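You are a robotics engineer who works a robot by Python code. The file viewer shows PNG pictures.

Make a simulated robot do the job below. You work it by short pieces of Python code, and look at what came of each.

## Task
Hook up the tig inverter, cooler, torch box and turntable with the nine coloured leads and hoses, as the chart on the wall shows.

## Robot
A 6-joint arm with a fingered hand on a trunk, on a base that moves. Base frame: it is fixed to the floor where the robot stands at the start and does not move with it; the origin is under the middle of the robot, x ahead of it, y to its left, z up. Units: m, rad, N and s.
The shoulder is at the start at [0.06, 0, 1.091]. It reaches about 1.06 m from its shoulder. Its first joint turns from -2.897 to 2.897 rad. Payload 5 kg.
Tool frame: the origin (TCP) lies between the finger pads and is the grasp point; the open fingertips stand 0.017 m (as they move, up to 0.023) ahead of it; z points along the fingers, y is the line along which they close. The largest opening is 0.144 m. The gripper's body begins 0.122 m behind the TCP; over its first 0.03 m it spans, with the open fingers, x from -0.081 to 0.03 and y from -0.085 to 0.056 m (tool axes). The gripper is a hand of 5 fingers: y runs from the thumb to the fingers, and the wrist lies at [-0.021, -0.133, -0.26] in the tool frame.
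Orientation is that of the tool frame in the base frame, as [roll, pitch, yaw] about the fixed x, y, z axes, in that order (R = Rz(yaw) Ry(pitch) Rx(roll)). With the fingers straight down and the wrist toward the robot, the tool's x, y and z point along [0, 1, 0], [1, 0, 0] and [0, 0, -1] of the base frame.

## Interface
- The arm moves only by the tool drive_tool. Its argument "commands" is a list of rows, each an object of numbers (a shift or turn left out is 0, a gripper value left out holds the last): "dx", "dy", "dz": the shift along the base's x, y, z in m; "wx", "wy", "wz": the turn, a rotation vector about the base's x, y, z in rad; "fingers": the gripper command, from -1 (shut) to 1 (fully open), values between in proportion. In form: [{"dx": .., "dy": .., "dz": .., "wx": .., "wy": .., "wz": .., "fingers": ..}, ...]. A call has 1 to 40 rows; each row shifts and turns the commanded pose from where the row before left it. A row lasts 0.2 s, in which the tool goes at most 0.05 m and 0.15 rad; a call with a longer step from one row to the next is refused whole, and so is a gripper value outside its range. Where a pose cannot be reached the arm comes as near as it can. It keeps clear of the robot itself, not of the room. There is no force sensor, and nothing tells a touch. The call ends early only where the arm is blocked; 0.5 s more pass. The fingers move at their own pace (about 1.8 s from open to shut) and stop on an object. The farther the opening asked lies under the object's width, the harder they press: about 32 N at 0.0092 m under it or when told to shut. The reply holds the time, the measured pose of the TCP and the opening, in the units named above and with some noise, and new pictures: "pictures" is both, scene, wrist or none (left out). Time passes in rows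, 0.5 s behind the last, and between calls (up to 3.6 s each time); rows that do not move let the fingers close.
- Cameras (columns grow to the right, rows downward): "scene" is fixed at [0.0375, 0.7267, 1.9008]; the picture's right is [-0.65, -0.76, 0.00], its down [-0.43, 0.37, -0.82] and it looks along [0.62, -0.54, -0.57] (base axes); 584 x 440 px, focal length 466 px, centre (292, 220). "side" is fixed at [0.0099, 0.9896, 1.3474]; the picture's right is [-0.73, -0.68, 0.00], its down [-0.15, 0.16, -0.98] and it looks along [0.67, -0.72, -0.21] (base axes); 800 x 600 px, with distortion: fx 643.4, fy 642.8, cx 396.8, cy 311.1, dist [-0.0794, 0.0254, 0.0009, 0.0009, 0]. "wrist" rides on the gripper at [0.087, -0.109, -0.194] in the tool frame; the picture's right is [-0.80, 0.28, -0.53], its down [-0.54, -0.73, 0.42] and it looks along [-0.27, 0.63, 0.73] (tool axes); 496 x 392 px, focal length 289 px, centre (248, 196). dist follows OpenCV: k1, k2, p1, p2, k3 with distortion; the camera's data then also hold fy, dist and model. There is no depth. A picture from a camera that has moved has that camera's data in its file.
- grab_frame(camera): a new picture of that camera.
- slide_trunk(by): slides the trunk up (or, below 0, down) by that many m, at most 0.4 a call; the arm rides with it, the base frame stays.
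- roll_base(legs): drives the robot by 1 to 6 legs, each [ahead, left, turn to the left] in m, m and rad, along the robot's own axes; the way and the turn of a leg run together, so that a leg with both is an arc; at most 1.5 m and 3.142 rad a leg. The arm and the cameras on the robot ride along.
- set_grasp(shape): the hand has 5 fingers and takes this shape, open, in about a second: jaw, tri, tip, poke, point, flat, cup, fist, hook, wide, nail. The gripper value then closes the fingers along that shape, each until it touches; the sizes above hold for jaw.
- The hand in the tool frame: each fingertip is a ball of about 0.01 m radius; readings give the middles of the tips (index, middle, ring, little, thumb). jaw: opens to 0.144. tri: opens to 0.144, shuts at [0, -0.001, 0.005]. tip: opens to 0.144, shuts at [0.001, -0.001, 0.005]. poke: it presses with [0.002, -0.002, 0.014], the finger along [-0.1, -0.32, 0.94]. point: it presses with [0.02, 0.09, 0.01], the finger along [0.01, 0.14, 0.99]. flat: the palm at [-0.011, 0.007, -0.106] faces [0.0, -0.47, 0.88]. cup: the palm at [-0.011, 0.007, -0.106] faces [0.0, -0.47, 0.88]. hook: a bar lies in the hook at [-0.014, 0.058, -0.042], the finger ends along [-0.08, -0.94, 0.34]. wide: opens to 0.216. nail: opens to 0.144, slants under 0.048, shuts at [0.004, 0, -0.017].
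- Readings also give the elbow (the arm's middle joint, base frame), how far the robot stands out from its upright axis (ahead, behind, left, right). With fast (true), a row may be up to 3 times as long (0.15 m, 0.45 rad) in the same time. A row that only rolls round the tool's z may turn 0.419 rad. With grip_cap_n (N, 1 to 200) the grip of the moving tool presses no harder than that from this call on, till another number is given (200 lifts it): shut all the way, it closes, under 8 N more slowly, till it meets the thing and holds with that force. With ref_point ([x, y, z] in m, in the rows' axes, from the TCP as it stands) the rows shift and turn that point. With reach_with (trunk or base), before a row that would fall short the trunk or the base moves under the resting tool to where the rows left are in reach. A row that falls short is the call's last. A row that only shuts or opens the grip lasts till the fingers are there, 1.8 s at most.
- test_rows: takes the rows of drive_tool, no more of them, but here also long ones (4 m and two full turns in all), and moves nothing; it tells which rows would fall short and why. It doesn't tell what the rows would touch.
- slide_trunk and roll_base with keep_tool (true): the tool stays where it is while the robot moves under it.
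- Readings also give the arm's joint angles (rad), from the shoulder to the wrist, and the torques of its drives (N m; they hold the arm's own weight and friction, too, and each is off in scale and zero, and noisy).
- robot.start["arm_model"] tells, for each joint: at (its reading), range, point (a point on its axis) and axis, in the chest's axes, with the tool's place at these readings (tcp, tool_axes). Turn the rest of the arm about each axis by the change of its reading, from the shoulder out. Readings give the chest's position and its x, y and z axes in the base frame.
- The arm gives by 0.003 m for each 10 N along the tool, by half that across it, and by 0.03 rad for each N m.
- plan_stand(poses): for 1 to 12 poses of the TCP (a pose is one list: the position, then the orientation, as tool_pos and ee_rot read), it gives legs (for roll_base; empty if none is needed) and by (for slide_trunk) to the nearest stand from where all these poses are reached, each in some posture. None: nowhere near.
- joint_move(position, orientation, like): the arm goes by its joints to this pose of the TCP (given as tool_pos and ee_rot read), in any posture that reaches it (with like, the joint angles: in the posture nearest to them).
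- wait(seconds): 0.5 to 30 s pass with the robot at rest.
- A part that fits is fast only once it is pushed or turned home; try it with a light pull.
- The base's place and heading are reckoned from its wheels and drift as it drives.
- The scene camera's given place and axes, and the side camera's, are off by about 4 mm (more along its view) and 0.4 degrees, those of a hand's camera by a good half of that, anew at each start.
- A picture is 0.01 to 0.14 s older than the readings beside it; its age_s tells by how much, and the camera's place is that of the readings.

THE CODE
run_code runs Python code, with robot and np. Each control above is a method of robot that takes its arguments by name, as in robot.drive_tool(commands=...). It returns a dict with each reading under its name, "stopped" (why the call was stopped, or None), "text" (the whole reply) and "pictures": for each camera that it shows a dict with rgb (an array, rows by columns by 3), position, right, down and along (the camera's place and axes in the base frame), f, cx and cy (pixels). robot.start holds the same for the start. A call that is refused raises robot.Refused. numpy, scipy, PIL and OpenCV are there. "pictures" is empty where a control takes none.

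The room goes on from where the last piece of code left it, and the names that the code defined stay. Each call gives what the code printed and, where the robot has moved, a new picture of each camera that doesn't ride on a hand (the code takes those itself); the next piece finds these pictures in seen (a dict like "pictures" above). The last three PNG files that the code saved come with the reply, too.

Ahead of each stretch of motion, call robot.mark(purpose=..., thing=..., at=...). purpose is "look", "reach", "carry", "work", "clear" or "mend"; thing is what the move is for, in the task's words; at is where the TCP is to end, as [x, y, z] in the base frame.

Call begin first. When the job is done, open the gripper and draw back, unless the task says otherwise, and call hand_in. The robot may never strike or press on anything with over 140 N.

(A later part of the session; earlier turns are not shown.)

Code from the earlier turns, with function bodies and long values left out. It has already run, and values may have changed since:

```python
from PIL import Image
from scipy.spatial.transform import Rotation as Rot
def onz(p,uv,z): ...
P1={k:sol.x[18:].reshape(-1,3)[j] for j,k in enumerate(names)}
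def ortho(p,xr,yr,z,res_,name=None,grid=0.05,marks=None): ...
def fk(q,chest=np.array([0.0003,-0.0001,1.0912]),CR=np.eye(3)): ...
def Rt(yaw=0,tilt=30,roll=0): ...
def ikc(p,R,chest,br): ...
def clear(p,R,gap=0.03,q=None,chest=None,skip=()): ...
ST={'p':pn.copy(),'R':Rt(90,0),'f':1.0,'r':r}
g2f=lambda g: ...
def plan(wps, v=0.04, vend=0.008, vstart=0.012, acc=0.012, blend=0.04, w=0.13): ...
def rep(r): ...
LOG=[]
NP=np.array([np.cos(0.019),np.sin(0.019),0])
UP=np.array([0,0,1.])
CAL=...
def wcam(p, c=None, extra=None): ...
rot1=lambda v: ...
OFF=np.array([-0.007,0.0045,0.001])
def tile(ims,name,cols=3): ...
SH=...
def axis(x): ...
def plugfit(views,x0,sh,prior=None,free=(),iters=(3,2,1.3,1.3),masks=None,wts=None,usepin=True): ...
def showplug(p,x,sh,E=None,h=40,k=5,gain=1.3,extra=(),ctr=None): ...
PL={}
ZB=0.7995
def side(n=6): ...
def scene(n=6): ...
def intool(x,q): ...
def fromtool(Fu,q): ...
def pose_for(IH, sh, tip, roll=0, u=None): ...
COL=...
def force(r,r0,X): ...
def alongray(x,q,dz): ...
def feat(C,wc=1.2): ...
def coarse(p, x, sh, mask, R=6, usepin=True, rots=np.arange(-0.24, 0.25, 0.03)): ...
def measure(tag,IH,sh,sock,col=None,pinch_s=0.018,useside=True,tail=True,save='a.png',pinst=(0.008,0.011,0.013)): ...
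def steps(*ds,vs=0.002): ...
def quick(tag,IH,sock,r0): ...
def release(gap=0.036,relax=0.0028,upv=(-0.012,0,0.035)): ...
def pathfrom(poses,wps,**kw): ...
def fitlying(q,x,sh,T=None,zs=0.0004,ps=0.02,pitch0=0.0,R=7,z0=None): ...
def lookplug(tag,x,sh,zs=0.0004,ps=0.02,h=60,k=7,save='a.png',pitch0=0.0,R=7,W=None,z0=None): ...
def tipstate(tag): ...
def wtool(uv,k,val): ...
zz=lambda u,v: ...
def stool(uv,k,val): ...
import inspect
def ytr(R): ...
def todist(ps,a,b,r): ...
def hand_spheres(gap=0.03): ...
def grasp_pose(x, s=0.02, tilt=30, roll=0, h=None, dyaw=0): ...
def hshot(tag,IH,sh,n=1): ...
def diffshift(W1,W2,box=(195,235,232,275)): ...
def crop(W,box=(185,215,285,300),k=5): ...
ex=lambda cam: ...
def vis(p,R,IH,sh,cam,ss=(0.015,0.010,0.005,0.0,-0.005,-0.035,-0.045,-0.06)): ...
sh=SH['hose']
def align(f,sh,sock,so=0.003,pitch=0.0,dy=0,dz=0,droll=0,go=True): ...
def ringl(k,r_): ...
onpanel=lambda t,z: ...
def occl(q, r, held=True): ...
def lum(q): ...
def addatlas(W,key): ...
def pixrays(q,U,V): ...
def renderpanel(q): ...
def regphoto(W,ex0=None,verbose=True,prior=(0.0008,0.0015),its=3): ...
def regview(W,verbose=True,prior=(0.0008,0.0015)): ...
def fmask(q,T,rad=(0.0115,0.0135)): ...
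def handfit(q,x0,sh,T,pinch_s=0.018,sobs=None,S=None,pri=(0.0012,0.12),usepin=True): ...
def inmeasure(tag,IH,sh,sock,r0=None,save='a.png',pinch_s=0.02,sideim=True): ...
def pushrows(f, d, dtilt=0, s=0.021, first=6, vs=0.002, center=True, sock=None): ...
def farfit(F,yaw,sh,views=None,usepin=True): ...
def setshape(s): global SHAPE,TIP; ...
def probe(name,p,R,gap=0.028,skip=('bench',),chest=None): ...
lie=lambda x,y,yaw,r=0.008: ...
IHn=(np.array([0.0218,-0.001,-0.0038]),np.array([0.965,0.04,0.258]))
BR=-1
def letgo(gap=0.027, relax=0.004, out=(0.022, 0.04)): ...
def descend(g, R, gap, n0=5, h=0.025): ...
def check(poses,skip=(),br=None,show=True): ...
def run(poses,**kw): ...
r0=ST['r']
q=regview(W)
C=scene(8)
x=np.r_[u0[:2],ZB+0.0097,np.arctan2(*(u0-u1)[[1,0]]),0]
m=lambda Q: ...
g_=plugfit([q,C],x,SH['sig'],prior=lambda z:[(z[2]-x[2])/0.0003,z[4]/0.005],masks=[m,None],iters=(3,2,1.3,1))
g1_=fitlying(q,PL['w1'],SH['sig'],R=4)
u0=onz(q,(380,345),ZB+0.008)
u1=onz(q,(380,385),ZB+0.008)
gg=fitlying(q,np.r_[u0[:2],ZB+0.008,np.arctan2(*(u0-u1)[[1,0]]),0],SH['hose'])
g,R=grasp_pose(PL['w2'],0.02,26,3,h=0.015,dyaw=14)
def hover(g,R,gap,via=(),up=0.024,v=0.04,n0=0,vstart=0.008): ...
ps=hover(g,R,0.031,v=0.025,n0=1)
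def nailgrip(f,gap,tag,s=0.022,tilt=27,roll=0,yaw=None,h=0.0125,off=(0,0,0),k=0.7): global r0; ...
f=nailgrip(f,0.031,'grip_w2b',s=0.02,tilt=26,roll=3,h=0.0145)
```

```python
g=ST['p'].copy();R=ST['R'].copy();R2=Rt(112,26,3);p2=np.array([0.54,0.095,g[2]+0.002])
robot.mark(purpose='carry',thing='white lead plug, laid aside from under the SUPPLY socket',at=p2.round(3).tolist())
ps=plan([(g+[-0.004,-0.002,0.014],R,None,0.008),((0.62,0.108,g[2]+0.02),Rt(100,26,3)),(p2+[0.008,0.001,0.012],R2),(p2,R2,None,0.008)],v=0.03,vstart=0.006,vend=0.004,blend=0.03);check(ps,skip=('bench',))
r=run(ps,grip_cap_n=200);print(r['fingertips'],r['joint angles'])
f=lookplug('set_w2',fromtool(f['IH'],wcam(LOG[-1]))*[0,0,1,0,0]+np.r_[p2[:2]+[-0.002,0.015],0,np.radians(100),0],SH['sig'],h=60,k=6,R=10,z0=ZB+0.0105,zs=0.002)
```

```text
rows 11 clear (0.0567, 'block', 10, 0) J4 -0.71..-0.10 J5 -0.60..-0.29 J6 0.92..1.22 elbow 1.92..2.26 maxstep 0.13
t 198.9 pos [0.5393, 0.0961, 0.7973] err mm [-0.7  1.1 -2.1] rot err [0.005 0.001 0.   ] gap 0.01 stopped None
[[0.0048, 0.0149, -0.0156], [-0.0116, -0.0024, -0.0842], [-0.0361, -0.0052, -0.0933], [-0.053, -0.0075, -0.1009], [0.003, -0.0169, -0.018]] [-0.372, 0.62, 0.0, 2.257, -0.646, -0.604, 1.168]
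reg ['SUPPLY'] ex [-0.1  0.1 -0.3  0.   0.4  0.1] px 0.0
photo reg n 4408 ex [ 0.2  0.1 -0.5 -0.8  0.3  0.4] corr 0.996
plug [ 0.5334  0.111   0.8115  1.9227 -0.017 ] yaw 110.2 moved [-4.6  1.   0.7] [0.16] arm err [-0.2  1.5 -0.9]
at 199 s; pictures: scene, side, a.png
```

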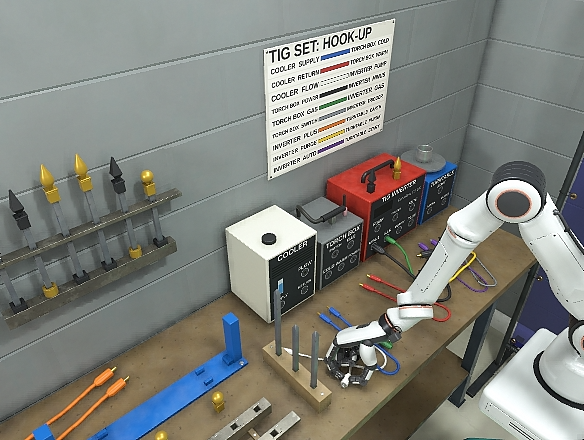

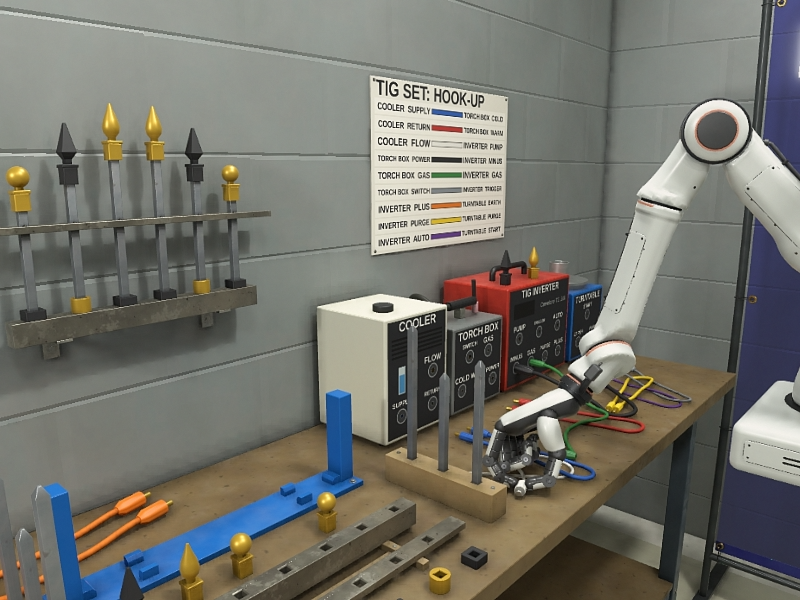

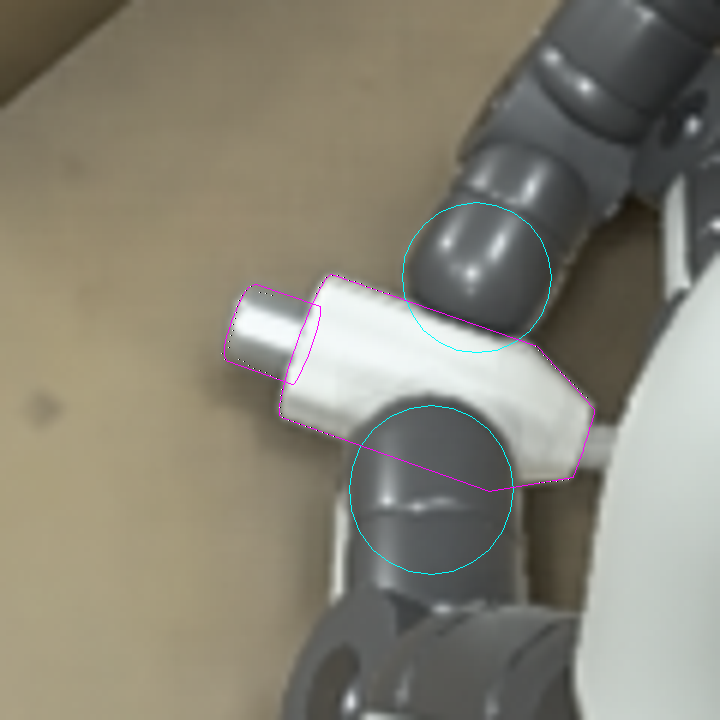

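```python
PL['w2']=f['x'].copy()
for k,dy in[('b1',0),('b1',8),('b2',0),('b2',8),('r1',-8),('r1',0),('r2',-8),('r2',0)]:
    probe(k,*grasp_pose(PL[k],0.024,27,0,dyaw=dy))
for yaw in(15,25,41):probe('k2',*grasp_pose(lie(0.732,-0.501,yaw,0.012),0.028,27,0))
```

```text
b1 [ 0.742 -0.011  0.798] [ 3.1 27.  -0. ] J1 0.93 el 1.58 J4 2.42 J5 -1.12 J6 0.21 (0.0233, 'rod3', 62) | J1 0.93 el 1.58 J4 -1.34 J5 1.12 J6 2.74 (0.0233, 'rod3', 62)
b1 [ 0.742 -0.011  0.798] [11.1 27.  -0. ] J1 0.89 el 1.68 J4 2.25 J5 -1.00 J6 0.18 (0.0397, 'rod3', 62) | J1 0.89 el 1.68 J4 -1.43 J5 1.00 J6 2.79 (0.0397, 'rod3', 62)
b2 [ 0.739 -0.059  0.798] [ 0.9 27.  -0. ] J1 0.89 el 1.67 J4 2.36 J5 -1.08 J6 0.24 (0.0643, 'rod2', 62) | J1 0.89 el 1.67 J4 -1.37 J5 1.08 J6 2.80 (0.0643, 'rod2', 62)
b2 [ 0.738 -0.059  0.798] [ 8.9 27.  -0. ] J1 0.85 el 1.76 J4 2.18 J5 -0.97 J6 0.22 (0.0816, 'rod3', 62) | J1 0.85 el 1.76 J4 -1.48 J5 0.97 J6 2.85 (0.0816, 'rod3', 62)
r1 [ 0.744 -0.227  0.798] [ 6.7 27.  -0. ] J1 0.77 el 1.94 J4 1.82 J5 -0.80 J6 0.27 (0.0882, 'tbox', 0) | J1 0.77 el 1.94 J4 -1.74 J5 0.80 J6 3.00 (0.0882, 'tbox', 0)
r1 [ 0.744 -0.226  0.798] [14.7 27.  -0. ] J1 0.75 el 2.00 J4 1.58 J5 -0.72 J6 0.32 (0.0847, 'tbox', 0) | J1 0.75 el 2.00 J4 -1.93 J5 0.72 J6 3.09 (0.0847, 'tbox', 0)
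r2 [ 0.759 -0.28   0.798] [ 8.5 27.  -0. ] J1 0.78 el 1.93 J4 1.66 J5 -0.73 J6 0.25 (0.0745, 'tbox', 0) | J1 0.78 el 1.93 J4 -1.86 J5 0.73 J6 3.02 (0.0745, 'tbox', 0)
r2 [ 0.758 -0.28   0.798] [16.5 27.  -0. ] J1 0.75 el 1.98 J4 1.40 J5 -0.65 J6 0.31 (0.0709, 'tbox', 0) | J1 0.75 el 1.98 J4 -2.07 J5 0.65 J6 3.12 (0.0709, 'tbox', 0)
k2 [ 0.709 -0.506  0.798] [15. 27. -0.] J1 0.75 el 1.99 J4 0.71 J5 -0.48 J6 0.51 (0.1226, 'inv', 0) | J1 0.75 el 1.99 J4 -2.68 J5 0.48 J6 -2.87 (0.1226, 'inv', 0)
k2 [ 0.71  -0.51   0.798] [25. 27. -0.] J1 0.76 el 1.98 J4 0.25 J5 -0.43 J6 0.73 (0.1147, 'inv', 3) | J1 0.76 el 1.98 J4 -3.11 J5 0.43 J6 -2.63 (0.1147, 'inv', 3)
k2 [ 0.713 -0.516  0.798] [41. 27.  0.] J1 0.79 el 1.89 J4 -0.54 J5 -0.42 J6 1.20 (0.0954, 'inv', 3) | J1 0.79 el 1.89 J4 2.38 J5 0.42 J6 -2.16 (0.0954, 'inv', 3)
at 199 s; pictures: none, as the robot has not moved
```

```python
poses={'b1':grasp_pose(PL['b1'],0.024,27,0,dyaw=5),'b2':grasp_pose(PL['b2'],0.024,27,0,dyaw=5),'r1':grasp_pose(PL['r1'],0.024,27,0,dyaw=-3),'r2':grasp_pose(PL['r2'],0.024,27,0,dyaw=-3),
'SUP':pose_for(IHn,sh,P1['SUPPLY']+NP*0.018,roll=20),'RET':pose_for(IHn,sh,P1['RETURN']+NP*0.018,roll=17),'COLD':pose_for(IHn,sh,P1['COLD']+NP*0.018,roll=18),'WARM':pose_for(IHn,sh,P1['WARM']+NP*0.018,roll=15)}
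for z in(1.18,1.15,1.05,0.95,0.85,0.75):
    for br in(-1,1):
        o=[]
        for k,(p,R) in poses.items():
            q_=ikc(p,R,np.array([0.0615,-0.2144,z]),br);o.append('%s %.2f/%.2f/%.2f'%(k,q_[4],q_[5],q_[6]) if q_ is not None else k+' none')
        print(z,br,'  '.join(o))
```

```text
1.18 -1 b1 2.28/-1.03/0.23  b2 2.21/-0.99/0.27  r1 1.61/-0.76/0.38  r2 1.44/-0.69/0.37  SUP 2.99/-1.12/-0.43  RET 2.86/-1.01/-0.49  COLD 2.79/-0.84/-0.65  WARM 2.70/-0.82/-0.67
1.18 1 b1 -1.41/1.03/2.82  b2 -1.46/0.99/2.88  r1 -1.92/0.76/3.13  r2 -2.06/0.69/-3.13  SUP -0.76/1.12/2.11  RET -0.82/1.01/2.12  COLD -0.79/0.84/2.05  WARM -0.87/0.82/2.05
1.15 -1 b1 2.31/-1.05/0.19  b2 2.25/-1.01/0.22  r1 1.67/-0.75/0.30  r2 1.50/-0.67/0.28  SUP 3.01/-1.16/-0.43  RET 2.89/-1.05/-0.50  COLD 2.83/-0.89/-0.67  WARM 2.74/-0.86/-0.69
1.15 1 b1 -1.39/1.05/2.77  b2 -1.43/1.01/2.83  r1 -1.86/0.75/3.05  r2 -1.99/0.67/3.08  SUP -0.77/1.16/2.07  RET -0.81/1.05/2.07  COLD -0.78/0.89/2.01  WARM -0.85/0.86/2.00
1.05 -1 b1 2.44/-1.14/0.06  b2 2.39/-1.09/0.07  r1 1.92/-0.76/-0.00  r2 1.78/-0.65/-0.06  SUP 3.11/-1.34/-0.45  RET 3.00/-1.22/-0.54  COLD 2.95/-1.06/-0.73  WARM 2.88/-1.03/-0.77
1.05 1 b1 -1.32/1.14/2.58  b2 -1.35/1.09/2.62  r1 -1.62/0.75/2.75  r2 -1.70/0.65/2.75  SUP -0.79/1.34/1.94  RET -0.82/1.22/1.93  COLD -0.76/1.06/1.84  WARM -0.81/1.03/1.82
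0.95 -1 b1 2.57/-1.26/-0.08  b2 2.53/-1.22/-0.08  r1 2.20/-0.83/-0.32  r2 2.12/-0.70/-0.43  SUP -3.07/-1.56/-0.44  RET 3.11/-1.43/-0.56  COLD 3.08/-1.28/-0.76  WARM 3.01/-1.24/-0.82
0.95 1 b1 -1.27/1.26/2.36  b2 -1.28/1.22/2.39  r1 -1.38/0.83/2.39  r2 -1.39/0.70/2.35  SUP -0.84/1.56/1.78  RET -0.85/1.43/1.76  COLD -0.77/1.28/1.67  WARM -0.81/1.24/1.64
0.85 -1 b1 2.70/-1.42/-0.20  b2 2.67/-1.38/-0.21  r1 2.45/-0.97/-0.57  r2 2.42/-0.84/-0.72  SUP -2.92/-1.87/-0.40  RET -3.04/-1.70/-0.55  COLD -3.08/-1.53/-0.76  WARM -3.14/-1.48/-0.84
0.85 1 b1 -1.26/1.42/2.13  b2 -1.25/1.38/2.15  r1 -1.21/0.96/2.06  r2 -1.16/0.84/1.98  SUP -0.97/1.87/1.55  RET -0.93/1.70/1.56  COLD -0.83/1.53/1.49  WARM -0.86/1.48/1.44
0.75 -1 b1 2.83/-1.62/-0.29  b2 2.80/-1.57/-0.31  r1 2.65/-1.15/-0.74  r2 2.65/-1.02/-0.92  SUP none  RET -2.84/-2.09/-0.48  COLD -2.92/-1.86/-0.71  WARM -2.99/-1.79/-0.81
0.75 1 b1 -1.28/1.62/1.88  b2 -1.27/1.57/1.90  r1 -1.12/1.15/1.77  r2 -1.04/1.02/1.68  SUP none  RET -1.12/2.09/1.24  COLD -0.96/1.86/1.25  WARM -0.97/1.79/1.21
at 199 s; pictures: none, as the robot has not moved
```

```python
g,R=grasp_pose(PL['b1'],0.024,27,0,dyaw=5);hov=g+[-0.012,-0.004,0.058]
pm=np.array([0.62,0.03,0.885]);Rm=Rt(100,24,8)
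for z in(1.15,1.10,1.05):probe('mid',pm,Rm,chest=[0.0615,-0.2144,z])
ch=np.array([0.0615,-0.2144,1.05]);qa=ikc(pm,Rm,ch,-1);qb=ikc(hov,R,ch,1);print(qa,qb)
def jcheck(qa,qb,ch,gap=0.028):
    best=(9,)
    for t in np.linspace(0,1,21):
        q_=qa+(qb-qa)*t;p_,R_,_=fk(q_,ch);c=clear(p_-OFF,R_,gap,q_,ch-OFF);best=min(best,c+(round(t,2),))
        if round(t*20)%4==0:print(round(t,2),p_.round(3),ytr(R_))
    print(best)
jcheck(qa,qb,ch)
```

```text
mid [0.62  0.03  0.885] [100.  24.   8.] J1 0.43 el 2.15 J4 -1.47 J5 -0.34 J6 1.96 (0.1303, 'cooler', 53) | J1 0.43 el 2.15 J4 1.50 J5 0.34 J6 -1.35 (0.1303, 'cooler', 53)
mid [0.62  0.03  0.885] [100.  24.   8.] J1 0.31 el 2.15 J4 -1.83 J5 -0.36 J6 2.35 (0.1303, 'cooler', 53) | J1 0.31 el 2.15 J4 1.13 J5 0.36 J6 -0.97 (0.1303, 'cooler', 53)
mid [0.62  0.03  0.885] [100.  24.   8.] J1 0.21 el 2.13 J4 -2.11 J5 -0.43 J6 2.68 (0.1303, 'cooler', 53) | J1 0.21 el 2.13 J4 0.81 J5 0.43 J6 -0.68 (0.1303, 'cooler', 53)
[-0.2413  0.2118  0.      2.1294 -2.1091 -0.4325  2.6838] [-0.6027  0.5677  0.      1.749  -1.2944  1.1961  2.4802]
0.0 [0.62  0.03  0.885] [100.  24.   8.]
0.2 [0.705 0.05  0.901] [82.8 27.7  0.9]
0.4 [0.764 0.045 0.909] [64.4 31.4 -2.4]
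0.6 [0.79  0.024 0.904] [45.5 33.3 -2.5]
0.8 [0.779 0.001 0.884] [26.6 31.9 -1. ]
1.0 [ 0.73  -0.015  0.856] [ 8.1 27.  -0. ]
(0.0111, 'cooler', 3, np.float64(0.55))
at 199 s; pictures: none, as the robot has not moved
```

```python
ch=np.array(ST['r']['chest position'])
for pm,Rm,hv in[(np.array([0.545,0.08,0.86]),Rt(112,26,3),g+[-0.03,-0.006,0.158]),(np.array([0.555,0.05,0.88]),Rt(105,26,3),g+[-0.04,-0.01,0.158])]:
    qa=ikc(pm,Rm,ch,-1);qb=ikc(hv,R,ch,1);print(qa,qb);jcheck(qa,qb,ch)
```

```text
[-0.3344  0.4409  0.      2.3004 -0.9307 -0.5177  1.3916] [-0.6183  0.5331  0.      1.8075 -1.2981  1.191   2.5126]
0.0 [0.545 0.08  0.86 ] [112.  26.   3.]
0.2 [0.586 0.065 0.85 ] [93.4 21.7 10.8]
0.4 [0.628 0.047 0.854] [72.4 16.7 12.5]
0.6 [0.667 0.026 0.873] [50.8 14.7  9.1]
0.8 [0.697 0.004 0.908] [29.5 18.1  3.8]
1.0 [ 0.712 -0.017  0.956] [ 8.1 27.  -0. ]
(0.0514, 'bench', 0, np.float64(0.25))
[-0.289   0.3573  0.      2.3565 -0.8899 -0.4705  1.398 ] [-0.6232  0.5102  0.      1.8454 -1.3015  1.1842  2.5318]
0.0 [0.555 0.05  0.88 ] [105.  26.   3.]
0.2 [0.589 0.039 0.868] [87.7 22.  10.8]
0.4 [0.624 0.025 0.868] [68.1 17.1 12.7]
0.6 [0.659 0.009 0.883] [47.9 15.   9.5]
0.8 [ 0.687 -0.007  0.913] [28.  18.2  4.1]
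1.0 [ 0.702 -0.021  0.956] [ 8.1 27.  -0. ]
(0.0675, 'bench', 0, np.float64(0.3))
at 199 s; pictures: none, as the robot has not moved
```

```python
p2=ST['p'].copy();R2=ST['R'].copy()
ps=[(p2,R2,g2f(0.031))];ps=pathfrom(ps,[(p2+[0,-0.003,0.025],R2,0.031,0.012),((0.545,0.08,0.86),R2,0.028)],v=0.03,vstart=0.006,vend=0.012)
robot.mark(purpose='clear',thing='white lead plug',at=ps[-1][0].round(3).tolist())
r=run(ps)
def jmove(p,R,br):
    global BR
    q_=ikc(p,R,np.array(ST['r']['chest position']),br)
    r=robot.joint_move(position=[float(v) for v in p],orientation=Rot.from_matrix(R).as_euler('xyz').tolist(),like=q_.tolist())
    ST['p']=np.array(p,float);ST['R']=R.copy();BR=br;rep(r);print(r['joint angles'],r['chest position']);return r
hv=g+[-0.026,-0.005,0.15]
robot.mark(purpose='reach',thing='blue hose plug',at=g.round(3).tolist())
r=jmove(hv,R,1)
r=robot.slide_trunk(by=-0.10);ST['p']=ST['p']-[0,0,0.10];rep(r);print(r['joint angles'],r['chest position'])
f=lookplug('hov_b1',PL['b1'],SH['hose'],h=70,k=6)
Image.fromarray(f['W']['rgb']).resize((992,784),Image.BICUBIC).save('b.png')
```

```text
t 201.7 pos [0.5418, 0.0833, 0.8587] err mm [-3.2  3.3 -1.3] rot err [ 0.003  0.001 -0.001] gap 0.0282 stopped None
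t 205.9 pos [0.7154, -0.0154, 0.9491] err mm [-0.5  0.4  1.3] rot err [-0.002  0.003 -0.003] gap 0.0272 stopped None
[-0.611, 0.553, 0.0, 1.792, -1.297, 1.189, 2.517] [0.0614, -0.2141, 1.1502]
t 207.7 pos [0.7158, -0.0159, 0.8487] err mm [-0.1 -0.1  0.9] rot err [-0.002  0.003 -0.003] gap 0.0272 stopped None
[-0.611, 0.559, 0.0, 1.792, -1.299, 1.185, 2.524] [0.0618, -0.2139, 1.053]
reg ['SUPPLY', 'RETURN', 'COLD', 'WARM', 'POWER', 'FLOW', 'SWITCH', 'TGAS'] ex [-1.2  0.3 -0.7  0.7 -0.6 -0.5] px 0.08
plug [ 0.759  -0.0198  0.8074  0.1075 -0.0087] yaw 6.2 moved [-2.9 -8.8 -0.1] [0.31] arm err [ 0.3  0.5 -0.2]
at 208 s; pictures: scene, side, a.png, b.png
```

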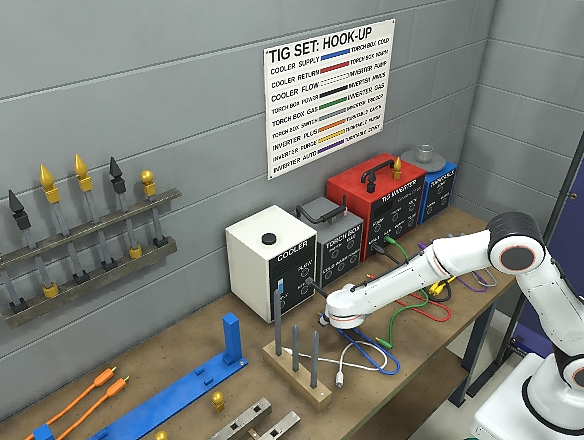

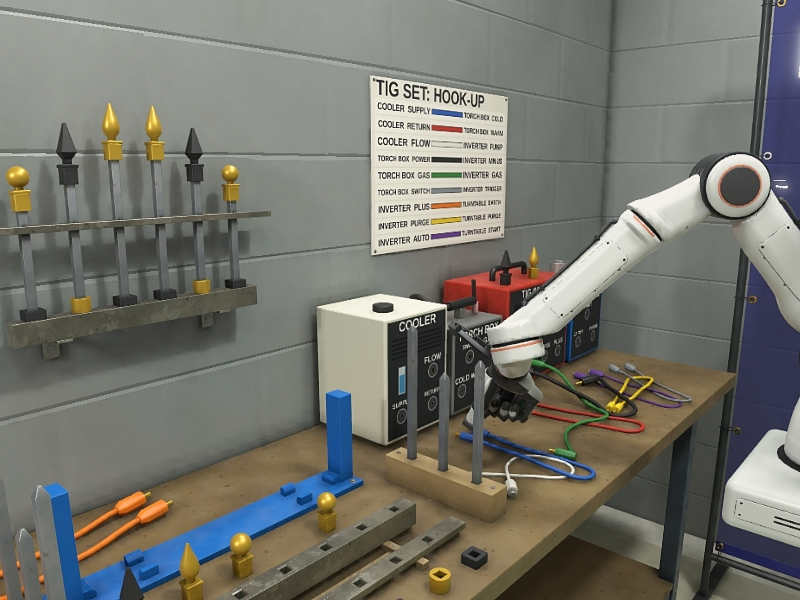

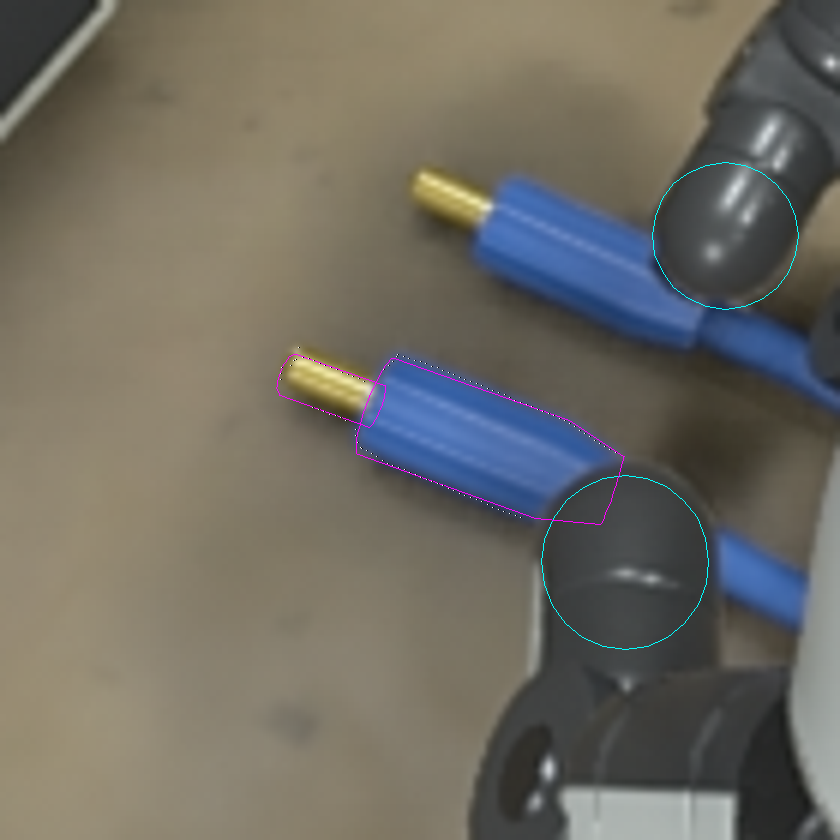

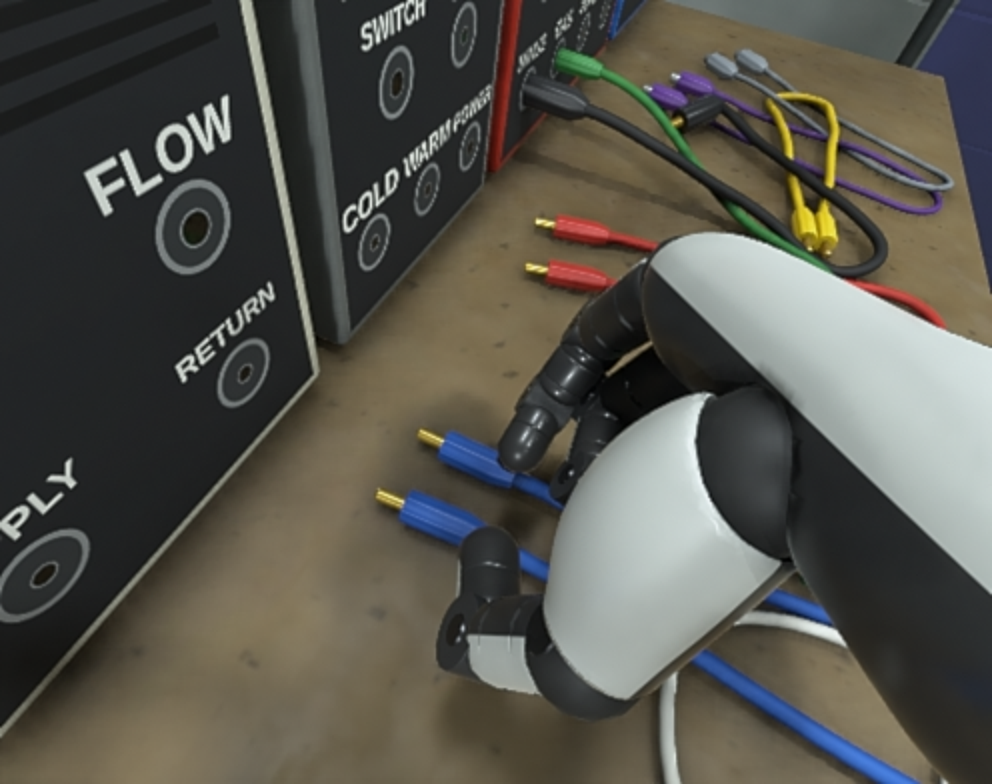

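```python
def fitlying(q,x,sh,T=None,zs=0.0004,ps=0.02,pitch0=0.0,R=7,z0=None):
    m=fmask(q,T) if T is not None else None;z0=x[2] if z0 is None else z0;z=x
    for it in range(2):
        z,b=coarse(q,z,sh,m,R=R if it==0 else 3);z=alongray(z,q,z0-z[2])
        v=z[:3]-q['position'];v/=np.linalg.norm(v);u=axis(z);u=u+v*(np.sin(pitch0)-u[2])/v[2];u/=np.linalg.norm(u);z[3]=np.arctan2(u[1],u[0]);z[4]=np.arcsin(u[2])
    f=plugfit([q],z,sh,prior=lambda z:[(z[2]-z0)/zs,(z[4]-pitch0)/ps],masks=[m],iters=(2,1.5,1.2,1),free=('rb',));f['fsh']=f['sh'];f['sh']=sh;return f
f=lookplug('',f['x'],SH['hose'],W=LOG[-1],save=None);PL['b1']=f['x'].copy()
PL['b2']=fitlying(f['q'],PL['b2'],SH['hose'],f['T'])['x'];print(PL['b2'])
g,R=grasp_pose(PL['b1'],0.024,25,0,dyaw=4)
def nailgrip(f,gap,tag,s=0.022,tilt=27,roll=0,yaw=None,h=0.0125,off=(0,0,0),k=0.7):
    global r0
    x=f['x'];yaw=ytr(ST['R'])[0] if yaw is None else yaw
    g,R=grasp_pose(x,s,tilt,roll,h=h,dyaw=yaw-np.degrees(x[3]));g=g-f['err']*k-[0,0,0.0025]+off;r0=ST['r']
    w=[(g+[0,0,0.024],R,gap)] if ST['p'][2]-g[2]>0.035 else []
    ps=plan(w+[(g+[0,0,0.010],R,gap,0.012),(g,R,gap,0.0045)],v=0.02,vstart=0.006,vend=0.003,blend=0.008);ps=[(p,R_,g2f(gap)) for p,R_,_ in ps]
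    check(ps,skip=('bench',));r=run(ps+[(g,R,-1.0)],grip_cap_n=5)
    print('tips',np.array(r['fingertips'])[[0,4]].tolist(),'force',force(r,r0,g)[0])
    f2=lookplug(tag,x,f['sh'],h=45,k=8,save=None,zs=0.0007,ps=0.015);print('tips over bench mm',((f2['T'][:,2]-ZB)*1e3).round(1));f2['IH']=intool(f2['x'],f2['q']);print('IH',(f2['IH'][0]*1e3).round(1),f2['IH'][1])
    f2['im'].save('a.png');return f2
f=nailgrip(f,0.0245,'grip_b1',s=0.023,tilt=25.5,roll=0,yaw=np.degrees(PL['b1'][3])+4,off=(0,0.0015,0))
```

```text
reg ['SUPPLY', 'RETURN', 'COLD', 'WARM', 'POWER', 'FLOW', 'SWITCH', 'TGAS'] ex [-1.2  0.3 -0.7  0.7 -0.6 -0.5] px 0.08
plug [ 0.7584 -0.0212  0.8073  0.0243 -0.0256] yaw 1.4 moved [-0.7 -1.4 -0.1] [0.17] arm err [ 0.3  0.5 -0.2]
[ 0.7581 -0.0596  0.8076  0.0068 -0.0241]
rows 6 clear (0.0345, 'rod3', 62, 0) J4 -1.30..-1.28 J5 1.17..1.20 J6 2.50..2.55 elbow 1.68..1.76 maxstep 0.06
t 210.4 pos [0.7399, -0.0187, 0.803] err mm [1.1 0.6 7.2] rot err [-0.018 -0.003  0.004] gap 0.0123 stopped None
tips [[0.0046, 0.015, -0.0182], [0.0031, -0.017, -0.0184]] force [ 1.9  1.  11.8]
reg ['RETURN', 'COLD', 'WARM', 'FLOW'] ex [-0.6 -0.4 -0.2  0.6 -1.1  1.4] px 0.08
plug [ 0.7582 -0.0176  0.8074  0.012  -0.0057] yaw 0.7 moved [-0.2  3.6  0.1] [0.18] arm err [1.1 1.7 6.6]
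tips over bench mm [21.5 20.5]
IH [18.6  2.   3.3] [0.8947 0.0868 0.4381]
at 210 s; pictures: scene, side, a.png
```

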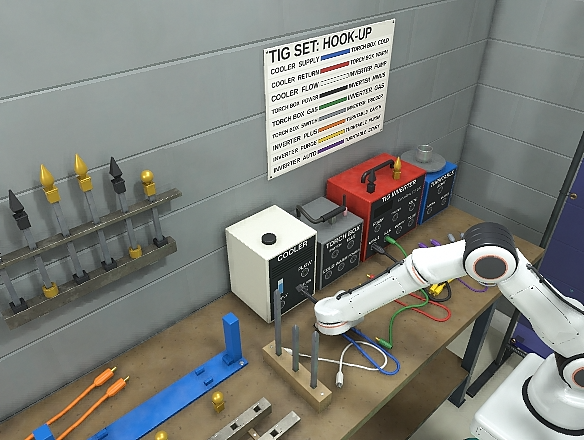

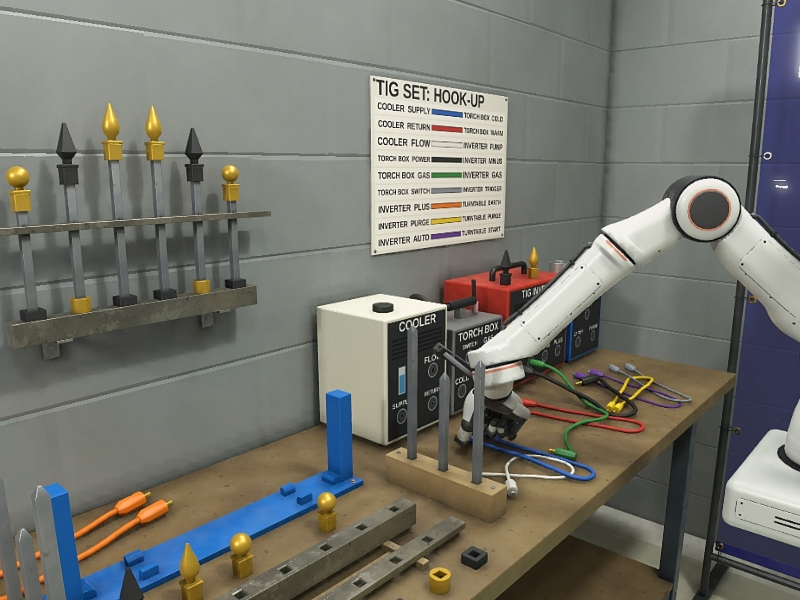

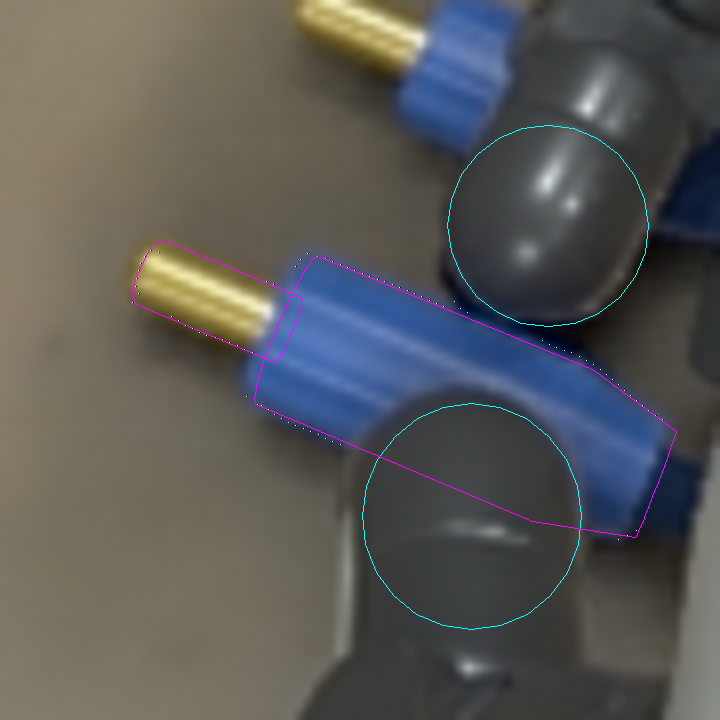

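```python
robot.mark(purpose='mend',thing='blue hose plug, slid clear of its twin for a deeper grasp',at=(ST['p']+[0,0.023,0]).round(3).tolist())
p=ST['p'].copy();R=ST['R'].copy()
ps=plan([(p+[0,0.001,0.008],R),(p+[0,0.023,0.007],R)],v=0.007,vstart=0.004,vend=0.003,blend=0.002)+[(p+[0,0.023,0.007],R,g2f(0.026))]
r=run(ps)
f=lookplug('slid_b1',f['x']+[0,0.02,0,0,0],SH['hose'],h=60,k=7,z0=ZB+0.008)
```

```text
t 212.8 pos [0.739, 0.0025, 0.8033] err mm [ 0.2 -1.2  0.5] rot err [-0.001  0.001  0.005] gap 0.0268 stopped None
reg ['SUPPLY', 'RETURN', 'COLD', 'FLOW'] ex [-1.2  1.4 -1.7  1.4  0.2  1. ] px 0.05
plug [ 0.7576  0.0064  0.8074  0.1776 -0.0265] yaw 10.2 moved [-0.7  4.  -0.1] [0.33] arm err [0.5 0.9 0.3]
at 213 s; pictures: scene, side, a.png
```

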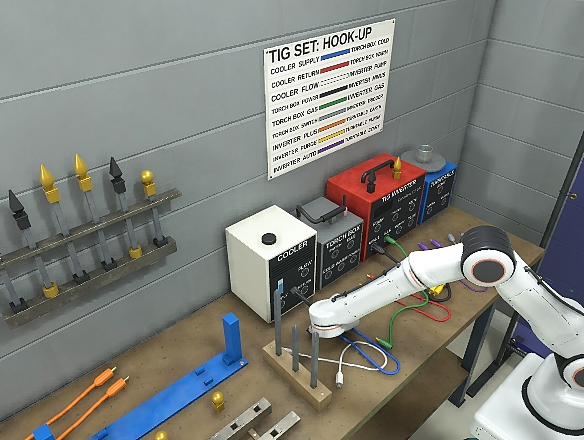

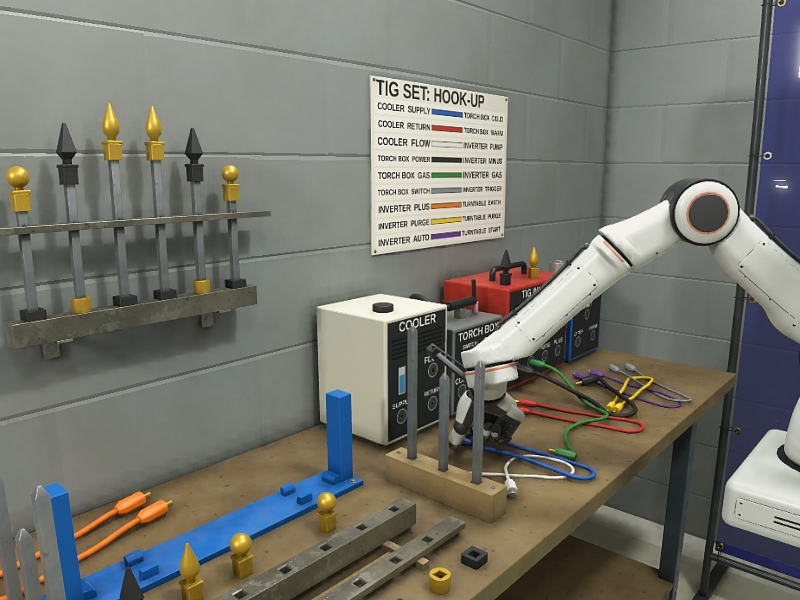

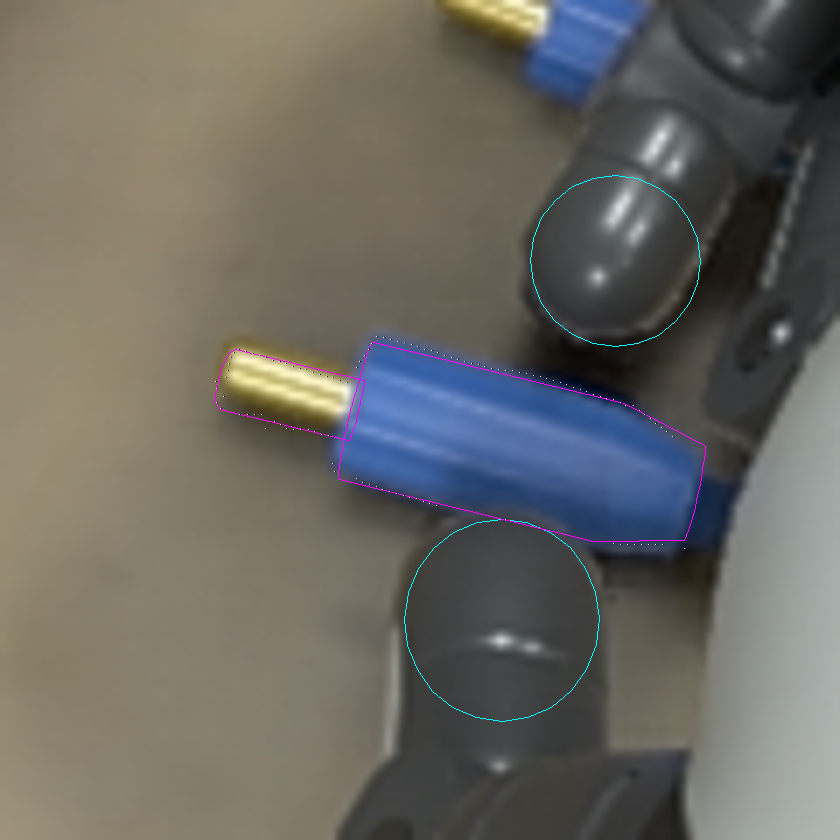

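```python
s_=inspect.getsource(nailgrip).replace("w+[(g+[0,0,0.010],R,gap,0.012),(g,R,gap,0.0045)]","w+([(g+[0,0,0.010],R,gap,0.012)] if ST['p'][2]-g[2]>0.013 else [])+[(g,R,gap,0.0045)]");NG_SRC=s_;exec(s_)
robot.mark(purpose='reach',thing='blue hose plug',at=[0.738,0.003,0.796])
f=nailgrip(f,0.026,'grip_b1b',s=0.023,tilt=25.5,roll=0,yaw=7.5)
```

```text
rows 2 clear (0.0155, 'rod3', 62, 0) J4 -1.29..-1.28 J5 1.18..1.20 J6 2.53..2.54 elbow 1.64..1.66 maxstep 0.02
t 215.0 pos [0.7381, 0.0029, 0.7963] err mm [-0.1 -0.3  0.9] rot err [-0.004  0.004 -0.001] gap 0.0106 stopped None
tips [[0.0054, 0.0135, -0.016], [0.0037, -0.0177, -0.018]] force [ 0.4 -0.1 -0.2]
reg ['SUPPLY', 'RETURN', 'COLD', 'WARM', 'FLOW'] ex [-0.6  0.1 -1.5 -0.4 -0.5  1.1] px 0.09
plug [ 0.7568  0.0088  0.8073  0.1836 -0.0049] yaw 10.5 moved [-0.7  2.4 -0. ] [0.12] arm err [0.5 0.8 0.4]
tips over bench mm [13.2 14.1]
IH [21.8 -2.4 -2.4] [ 0.9006 -0.0543  0.4313]
at 215 s; pictures: scene, side, a.png
```

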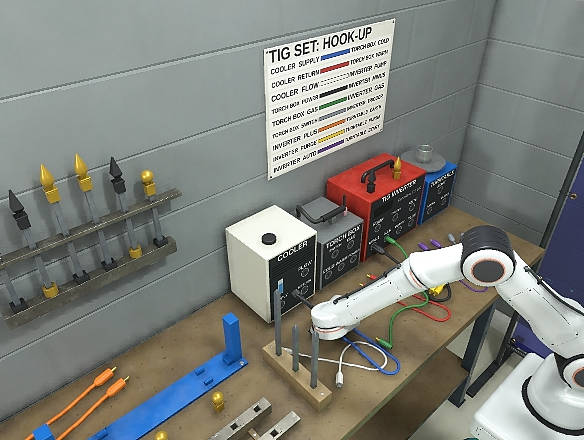

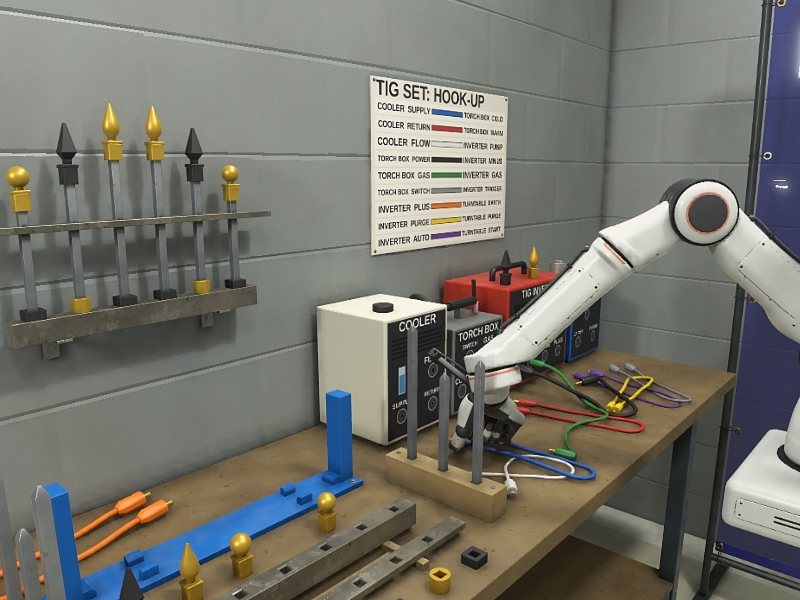

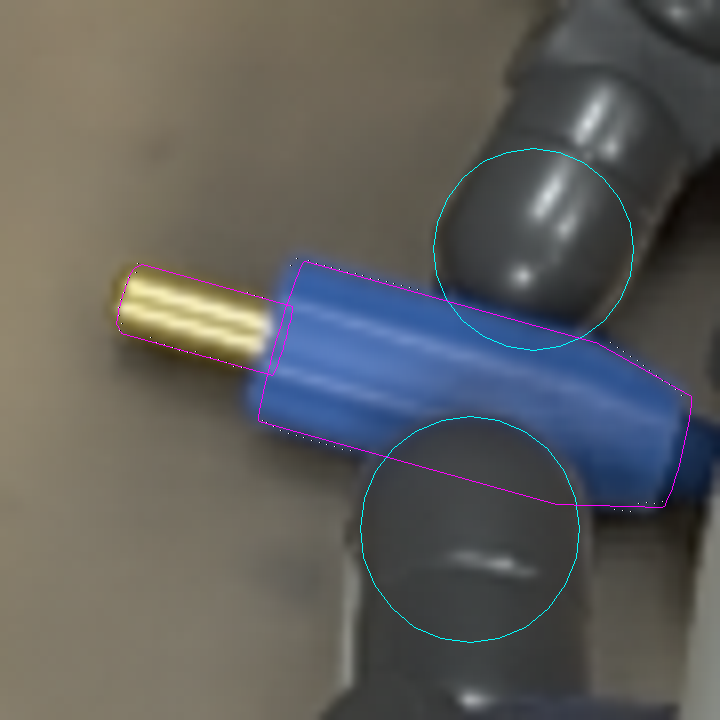

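```python
def pivot(IH,deg,s=0.022):
    c=IH[0]-IH[1]*s;M=rot1(np.array([0,np.radians(deg),0]));u=M@IH[1];return c+u*s,u
def carryplan(IH,sh,sock,via=(),so=0.010,roll=0,lift=0.02,v=0.03,pitch=0.07,back=0.026):
    u=axis(np.r_[0,0,0,CAL['ang'],pitch]);pS,RS=pose_for(IH,sh,P1[sock]-NP*so,roll=roll,u=u)
    w=[(ST['p']+[0,0,lift],None,None,0.01)] if lift else []
    w+=[(np.array(x[0]),RS if len(x)<2 else x[1]) for x in via]+[(pS-NP*back+UP*0.002,RS),(pS-NP*0.010,RS,None,0.012),(pS,RS,None,0.006)]
    ps=plan(w,v=v,vend=0.003,vstart=0.006,acc=0.008);print('end',pS.round(4),ytr(RS));check(ps[2:]+[(pS+NP*(so+sh['lp']+0.003),RS,-1)]);return ps
sh=SH['hose'];IHg=f['IH'];IH=pivot(IHg,9);print(IH)
ps=carryplan(IH,sh,'SUPPLY',roll=23,lift=0.016,via=[((0.748,0.025,0.838),Rt(4,24,14))])
S=side(4);p_,R_,_=ps[-1];tips=np.array(ST['r']['fingertips'])[[0,4]];ip=np.array([0.002,tips[1,1]-0.03,-0.021]);mc=np.array([0.004,-0.057,-0.056]);print(vis(p_,R_,IH,sh,S))
x_=np.r_[P1['SUPPLY']-NP*0.026,CAL['ang'],0.07];showplug(S,x_,sh,None,h=30,k=10).save('a.png')
```

```text
(array([ 0.023 , -0.0024, -0.0057]), array([ 0.9569, -0.0543,  0.2851]))
end [0.7921 0.0824 0.8447] [-0.9 19.6 22.7]
rows 10 clear (0.0051, 'cooler', 63, 9) J4 -1.20..-0.77 J5 1.08..1.24 J6 2.13..2.48 elbow 1.17..1.65 maxstep 0.13
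[ -9.6 -10.3  -9.4  -7.7  -7.6  10.4  17.4  16. ]
at 215 s; pictures: a.png
```

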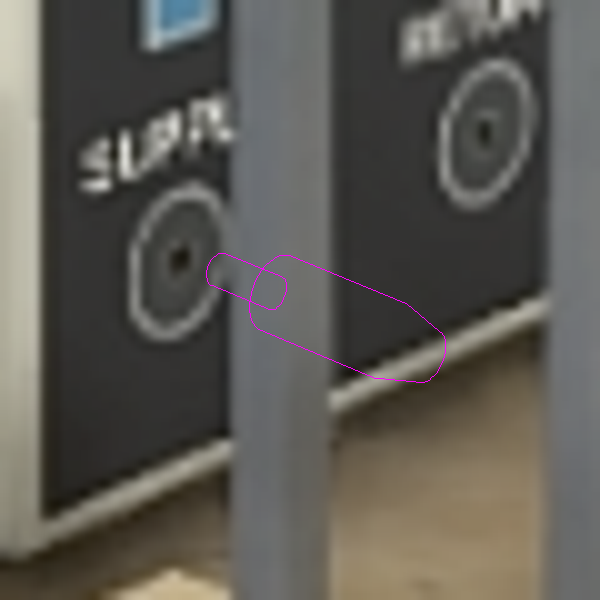

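```python
C=scene(4)
def rollscan(IH,sh,sock,rolls,so=0.005,pitch=0.07):
    global ip,mc,tips
    tips=np.array(ST['r']['fingertips'])[[0,4]];ip=np.array([0.002,tips[1,1]-0.03,-0.021]);mc=np.array([0.004,-0.057,-0.056])
    for ro in rolls:
        u=axis(np.r_[0,0,0,CAL['ang'],pitch]);p_,R_=pose_for(IH,sh,P1[sock]-NP*so,roll=ro,u=u)
        ss=(sh['lp']-0.001,sh['lp']*0.6,0.002,-0.005,-sh['lb']+0.002,-sh['lb']-0.005)
        print(ro,ytr(R_),'side',vis(p_,R_,IH,sh,S,ss),'scene',vis(p_,R_,IH,sh,C,ss[:2]));check([(p_+NP*(so+sh['lp']+0.003),R_,-1)])
rollscan(IH,sh,'SUPPLY',(23,30,35,40,45))
```

```text
23 [-0.9 19.6 22.7] side [ -9.7 -10.   -8.7  -7.6  12.9  17.4] scene [-14.1 -17.5]
rows 1 clear (0.0051, 'cooler', 63, 0) J4 -0.78..-0.78 J5 1.24..1.24 J6 2.13..2.13 elbow 1.17..1.17 maxstep 0.00
30 [-0.5 19.4 29.6] side [-4.6 -4.9 -4.7 -4.7 13.  17.4] scene [ -7.9 -11.7]
rows 1 clear (0.0063, 'cooler', 63, 0) J4 -0.62..-0.62 J5 1.11..1.11 J6 2.10..2.10 elbow 1.25..1.25 maxstep 0.00
35 [-0.2 19.3 34.6] side [-0.6 -0.9 -1.8 -2.6 13.1 17.4] scene [ -5.7 -10.2]
rows 1 clear (0.0051, 'cooler', 63, 0) J4 -0.50..-0.50 J5 1.02..1.02 J6 2.07..2.07 elbow 1.30..1.30 maxstep 0.00
40 [ 0.1 19.2 39.5] side [ 3.4  2.2  0.4 -1.1 13.2 17.4] scene [-4.6 -8.9]
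rows 1 clear (0.0021, 'cooler', 63, 0) J4 -0.37..-0.37 J5 0.93..0.93 J6 2.01..2.01 elbow 1.34..1.34 maxstep 0.00
45 [ 0.4 19.2 44.5] side [ 7.1  5.2  2.6  0.2 13.2 17.4] scene [-4.1 -8.2]
rows 1 clear (-0.0026, 'cooler', 63, 0) J4 -0.23..-0.23 J5 0.86..0.86 J6 1.92..1.92 elbow 1.38..1.38 maxstep 0.00
at 215 s; pictures: none, as the robot has not moved
```

```python
IH=pivot(IHg,6)
ps=carryplan(IH,sh,'SUPPLY',roll=44,so=0.008,lift=0.018,via=[((0.75,0.025,0.842),Rt(4,24,18))],pitch=0.05)
robot.mark(purpose='carry',thing='blue hose plug to the cooler SUPPLY socket',at=ps[-1][0].round(3).tolist())
r=run(ps,grip_cap_n=200)
print(COL)
f=measure('so_SUPPLY',IH,sh,'SUPPLY','blue',pinch_s=0.022,pinst=(0.011,0.0125,0.014));print(f['IH'])
```

```text
end [0.7943 0.0863 0.8475] [-0.8 20.6 43.7]
rows 12 clear (-0.0, 'cooler', 63, 11) J4 -1.21..-0.27 J5 0.75..1.15 J6 2.01..2.48 elbow 1.40..1.66 maxstep 0.17
t 218.2 pos [0.7949, 0.0857, 0.8471] err mm [ 0.6 -0.6 -0.4] rot err [-0.003  0.003 -0.003] gap 0.0065 stopped None
{'green': (60, 140, 70), 'blue': (50, 100, 210), 'red': (200, 50, 50), 'yellow': (230, 200, 40), 'orange': (240, 120, 40), 'purple': (120, 60, 160)}
reg ['FLOW'] ex [-0.1 -0.4  0.1 -0.2  0.  -0.1] px 0.0
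photo reg n 7598 ex [ 0.1 -0.7 -0.7 -0.1  0.1  1. ] corr 0.977
wrist only [-5.7  0.5 -6.6] [-0.1 -6.4] [0.1] 76.1
with side  [-5.3  0.1 -5. ] [-1.1 -2.7] [0.1] 74.8 [0.09, -0.06, -0.01, -0.23, -0.31]
tool tilt 14.7 fingers [[0.0051, 0.0124, -0.0163], [0.005, -0.0159, -0.018]] arm err [ 1.4 -0.5 -0.6]
(array([ 0.0229, -0.0011, -0.0016]), array([0.9214, 0.0244, 0.3879]))
at 218 s; pictures: scene, side, a.png
```

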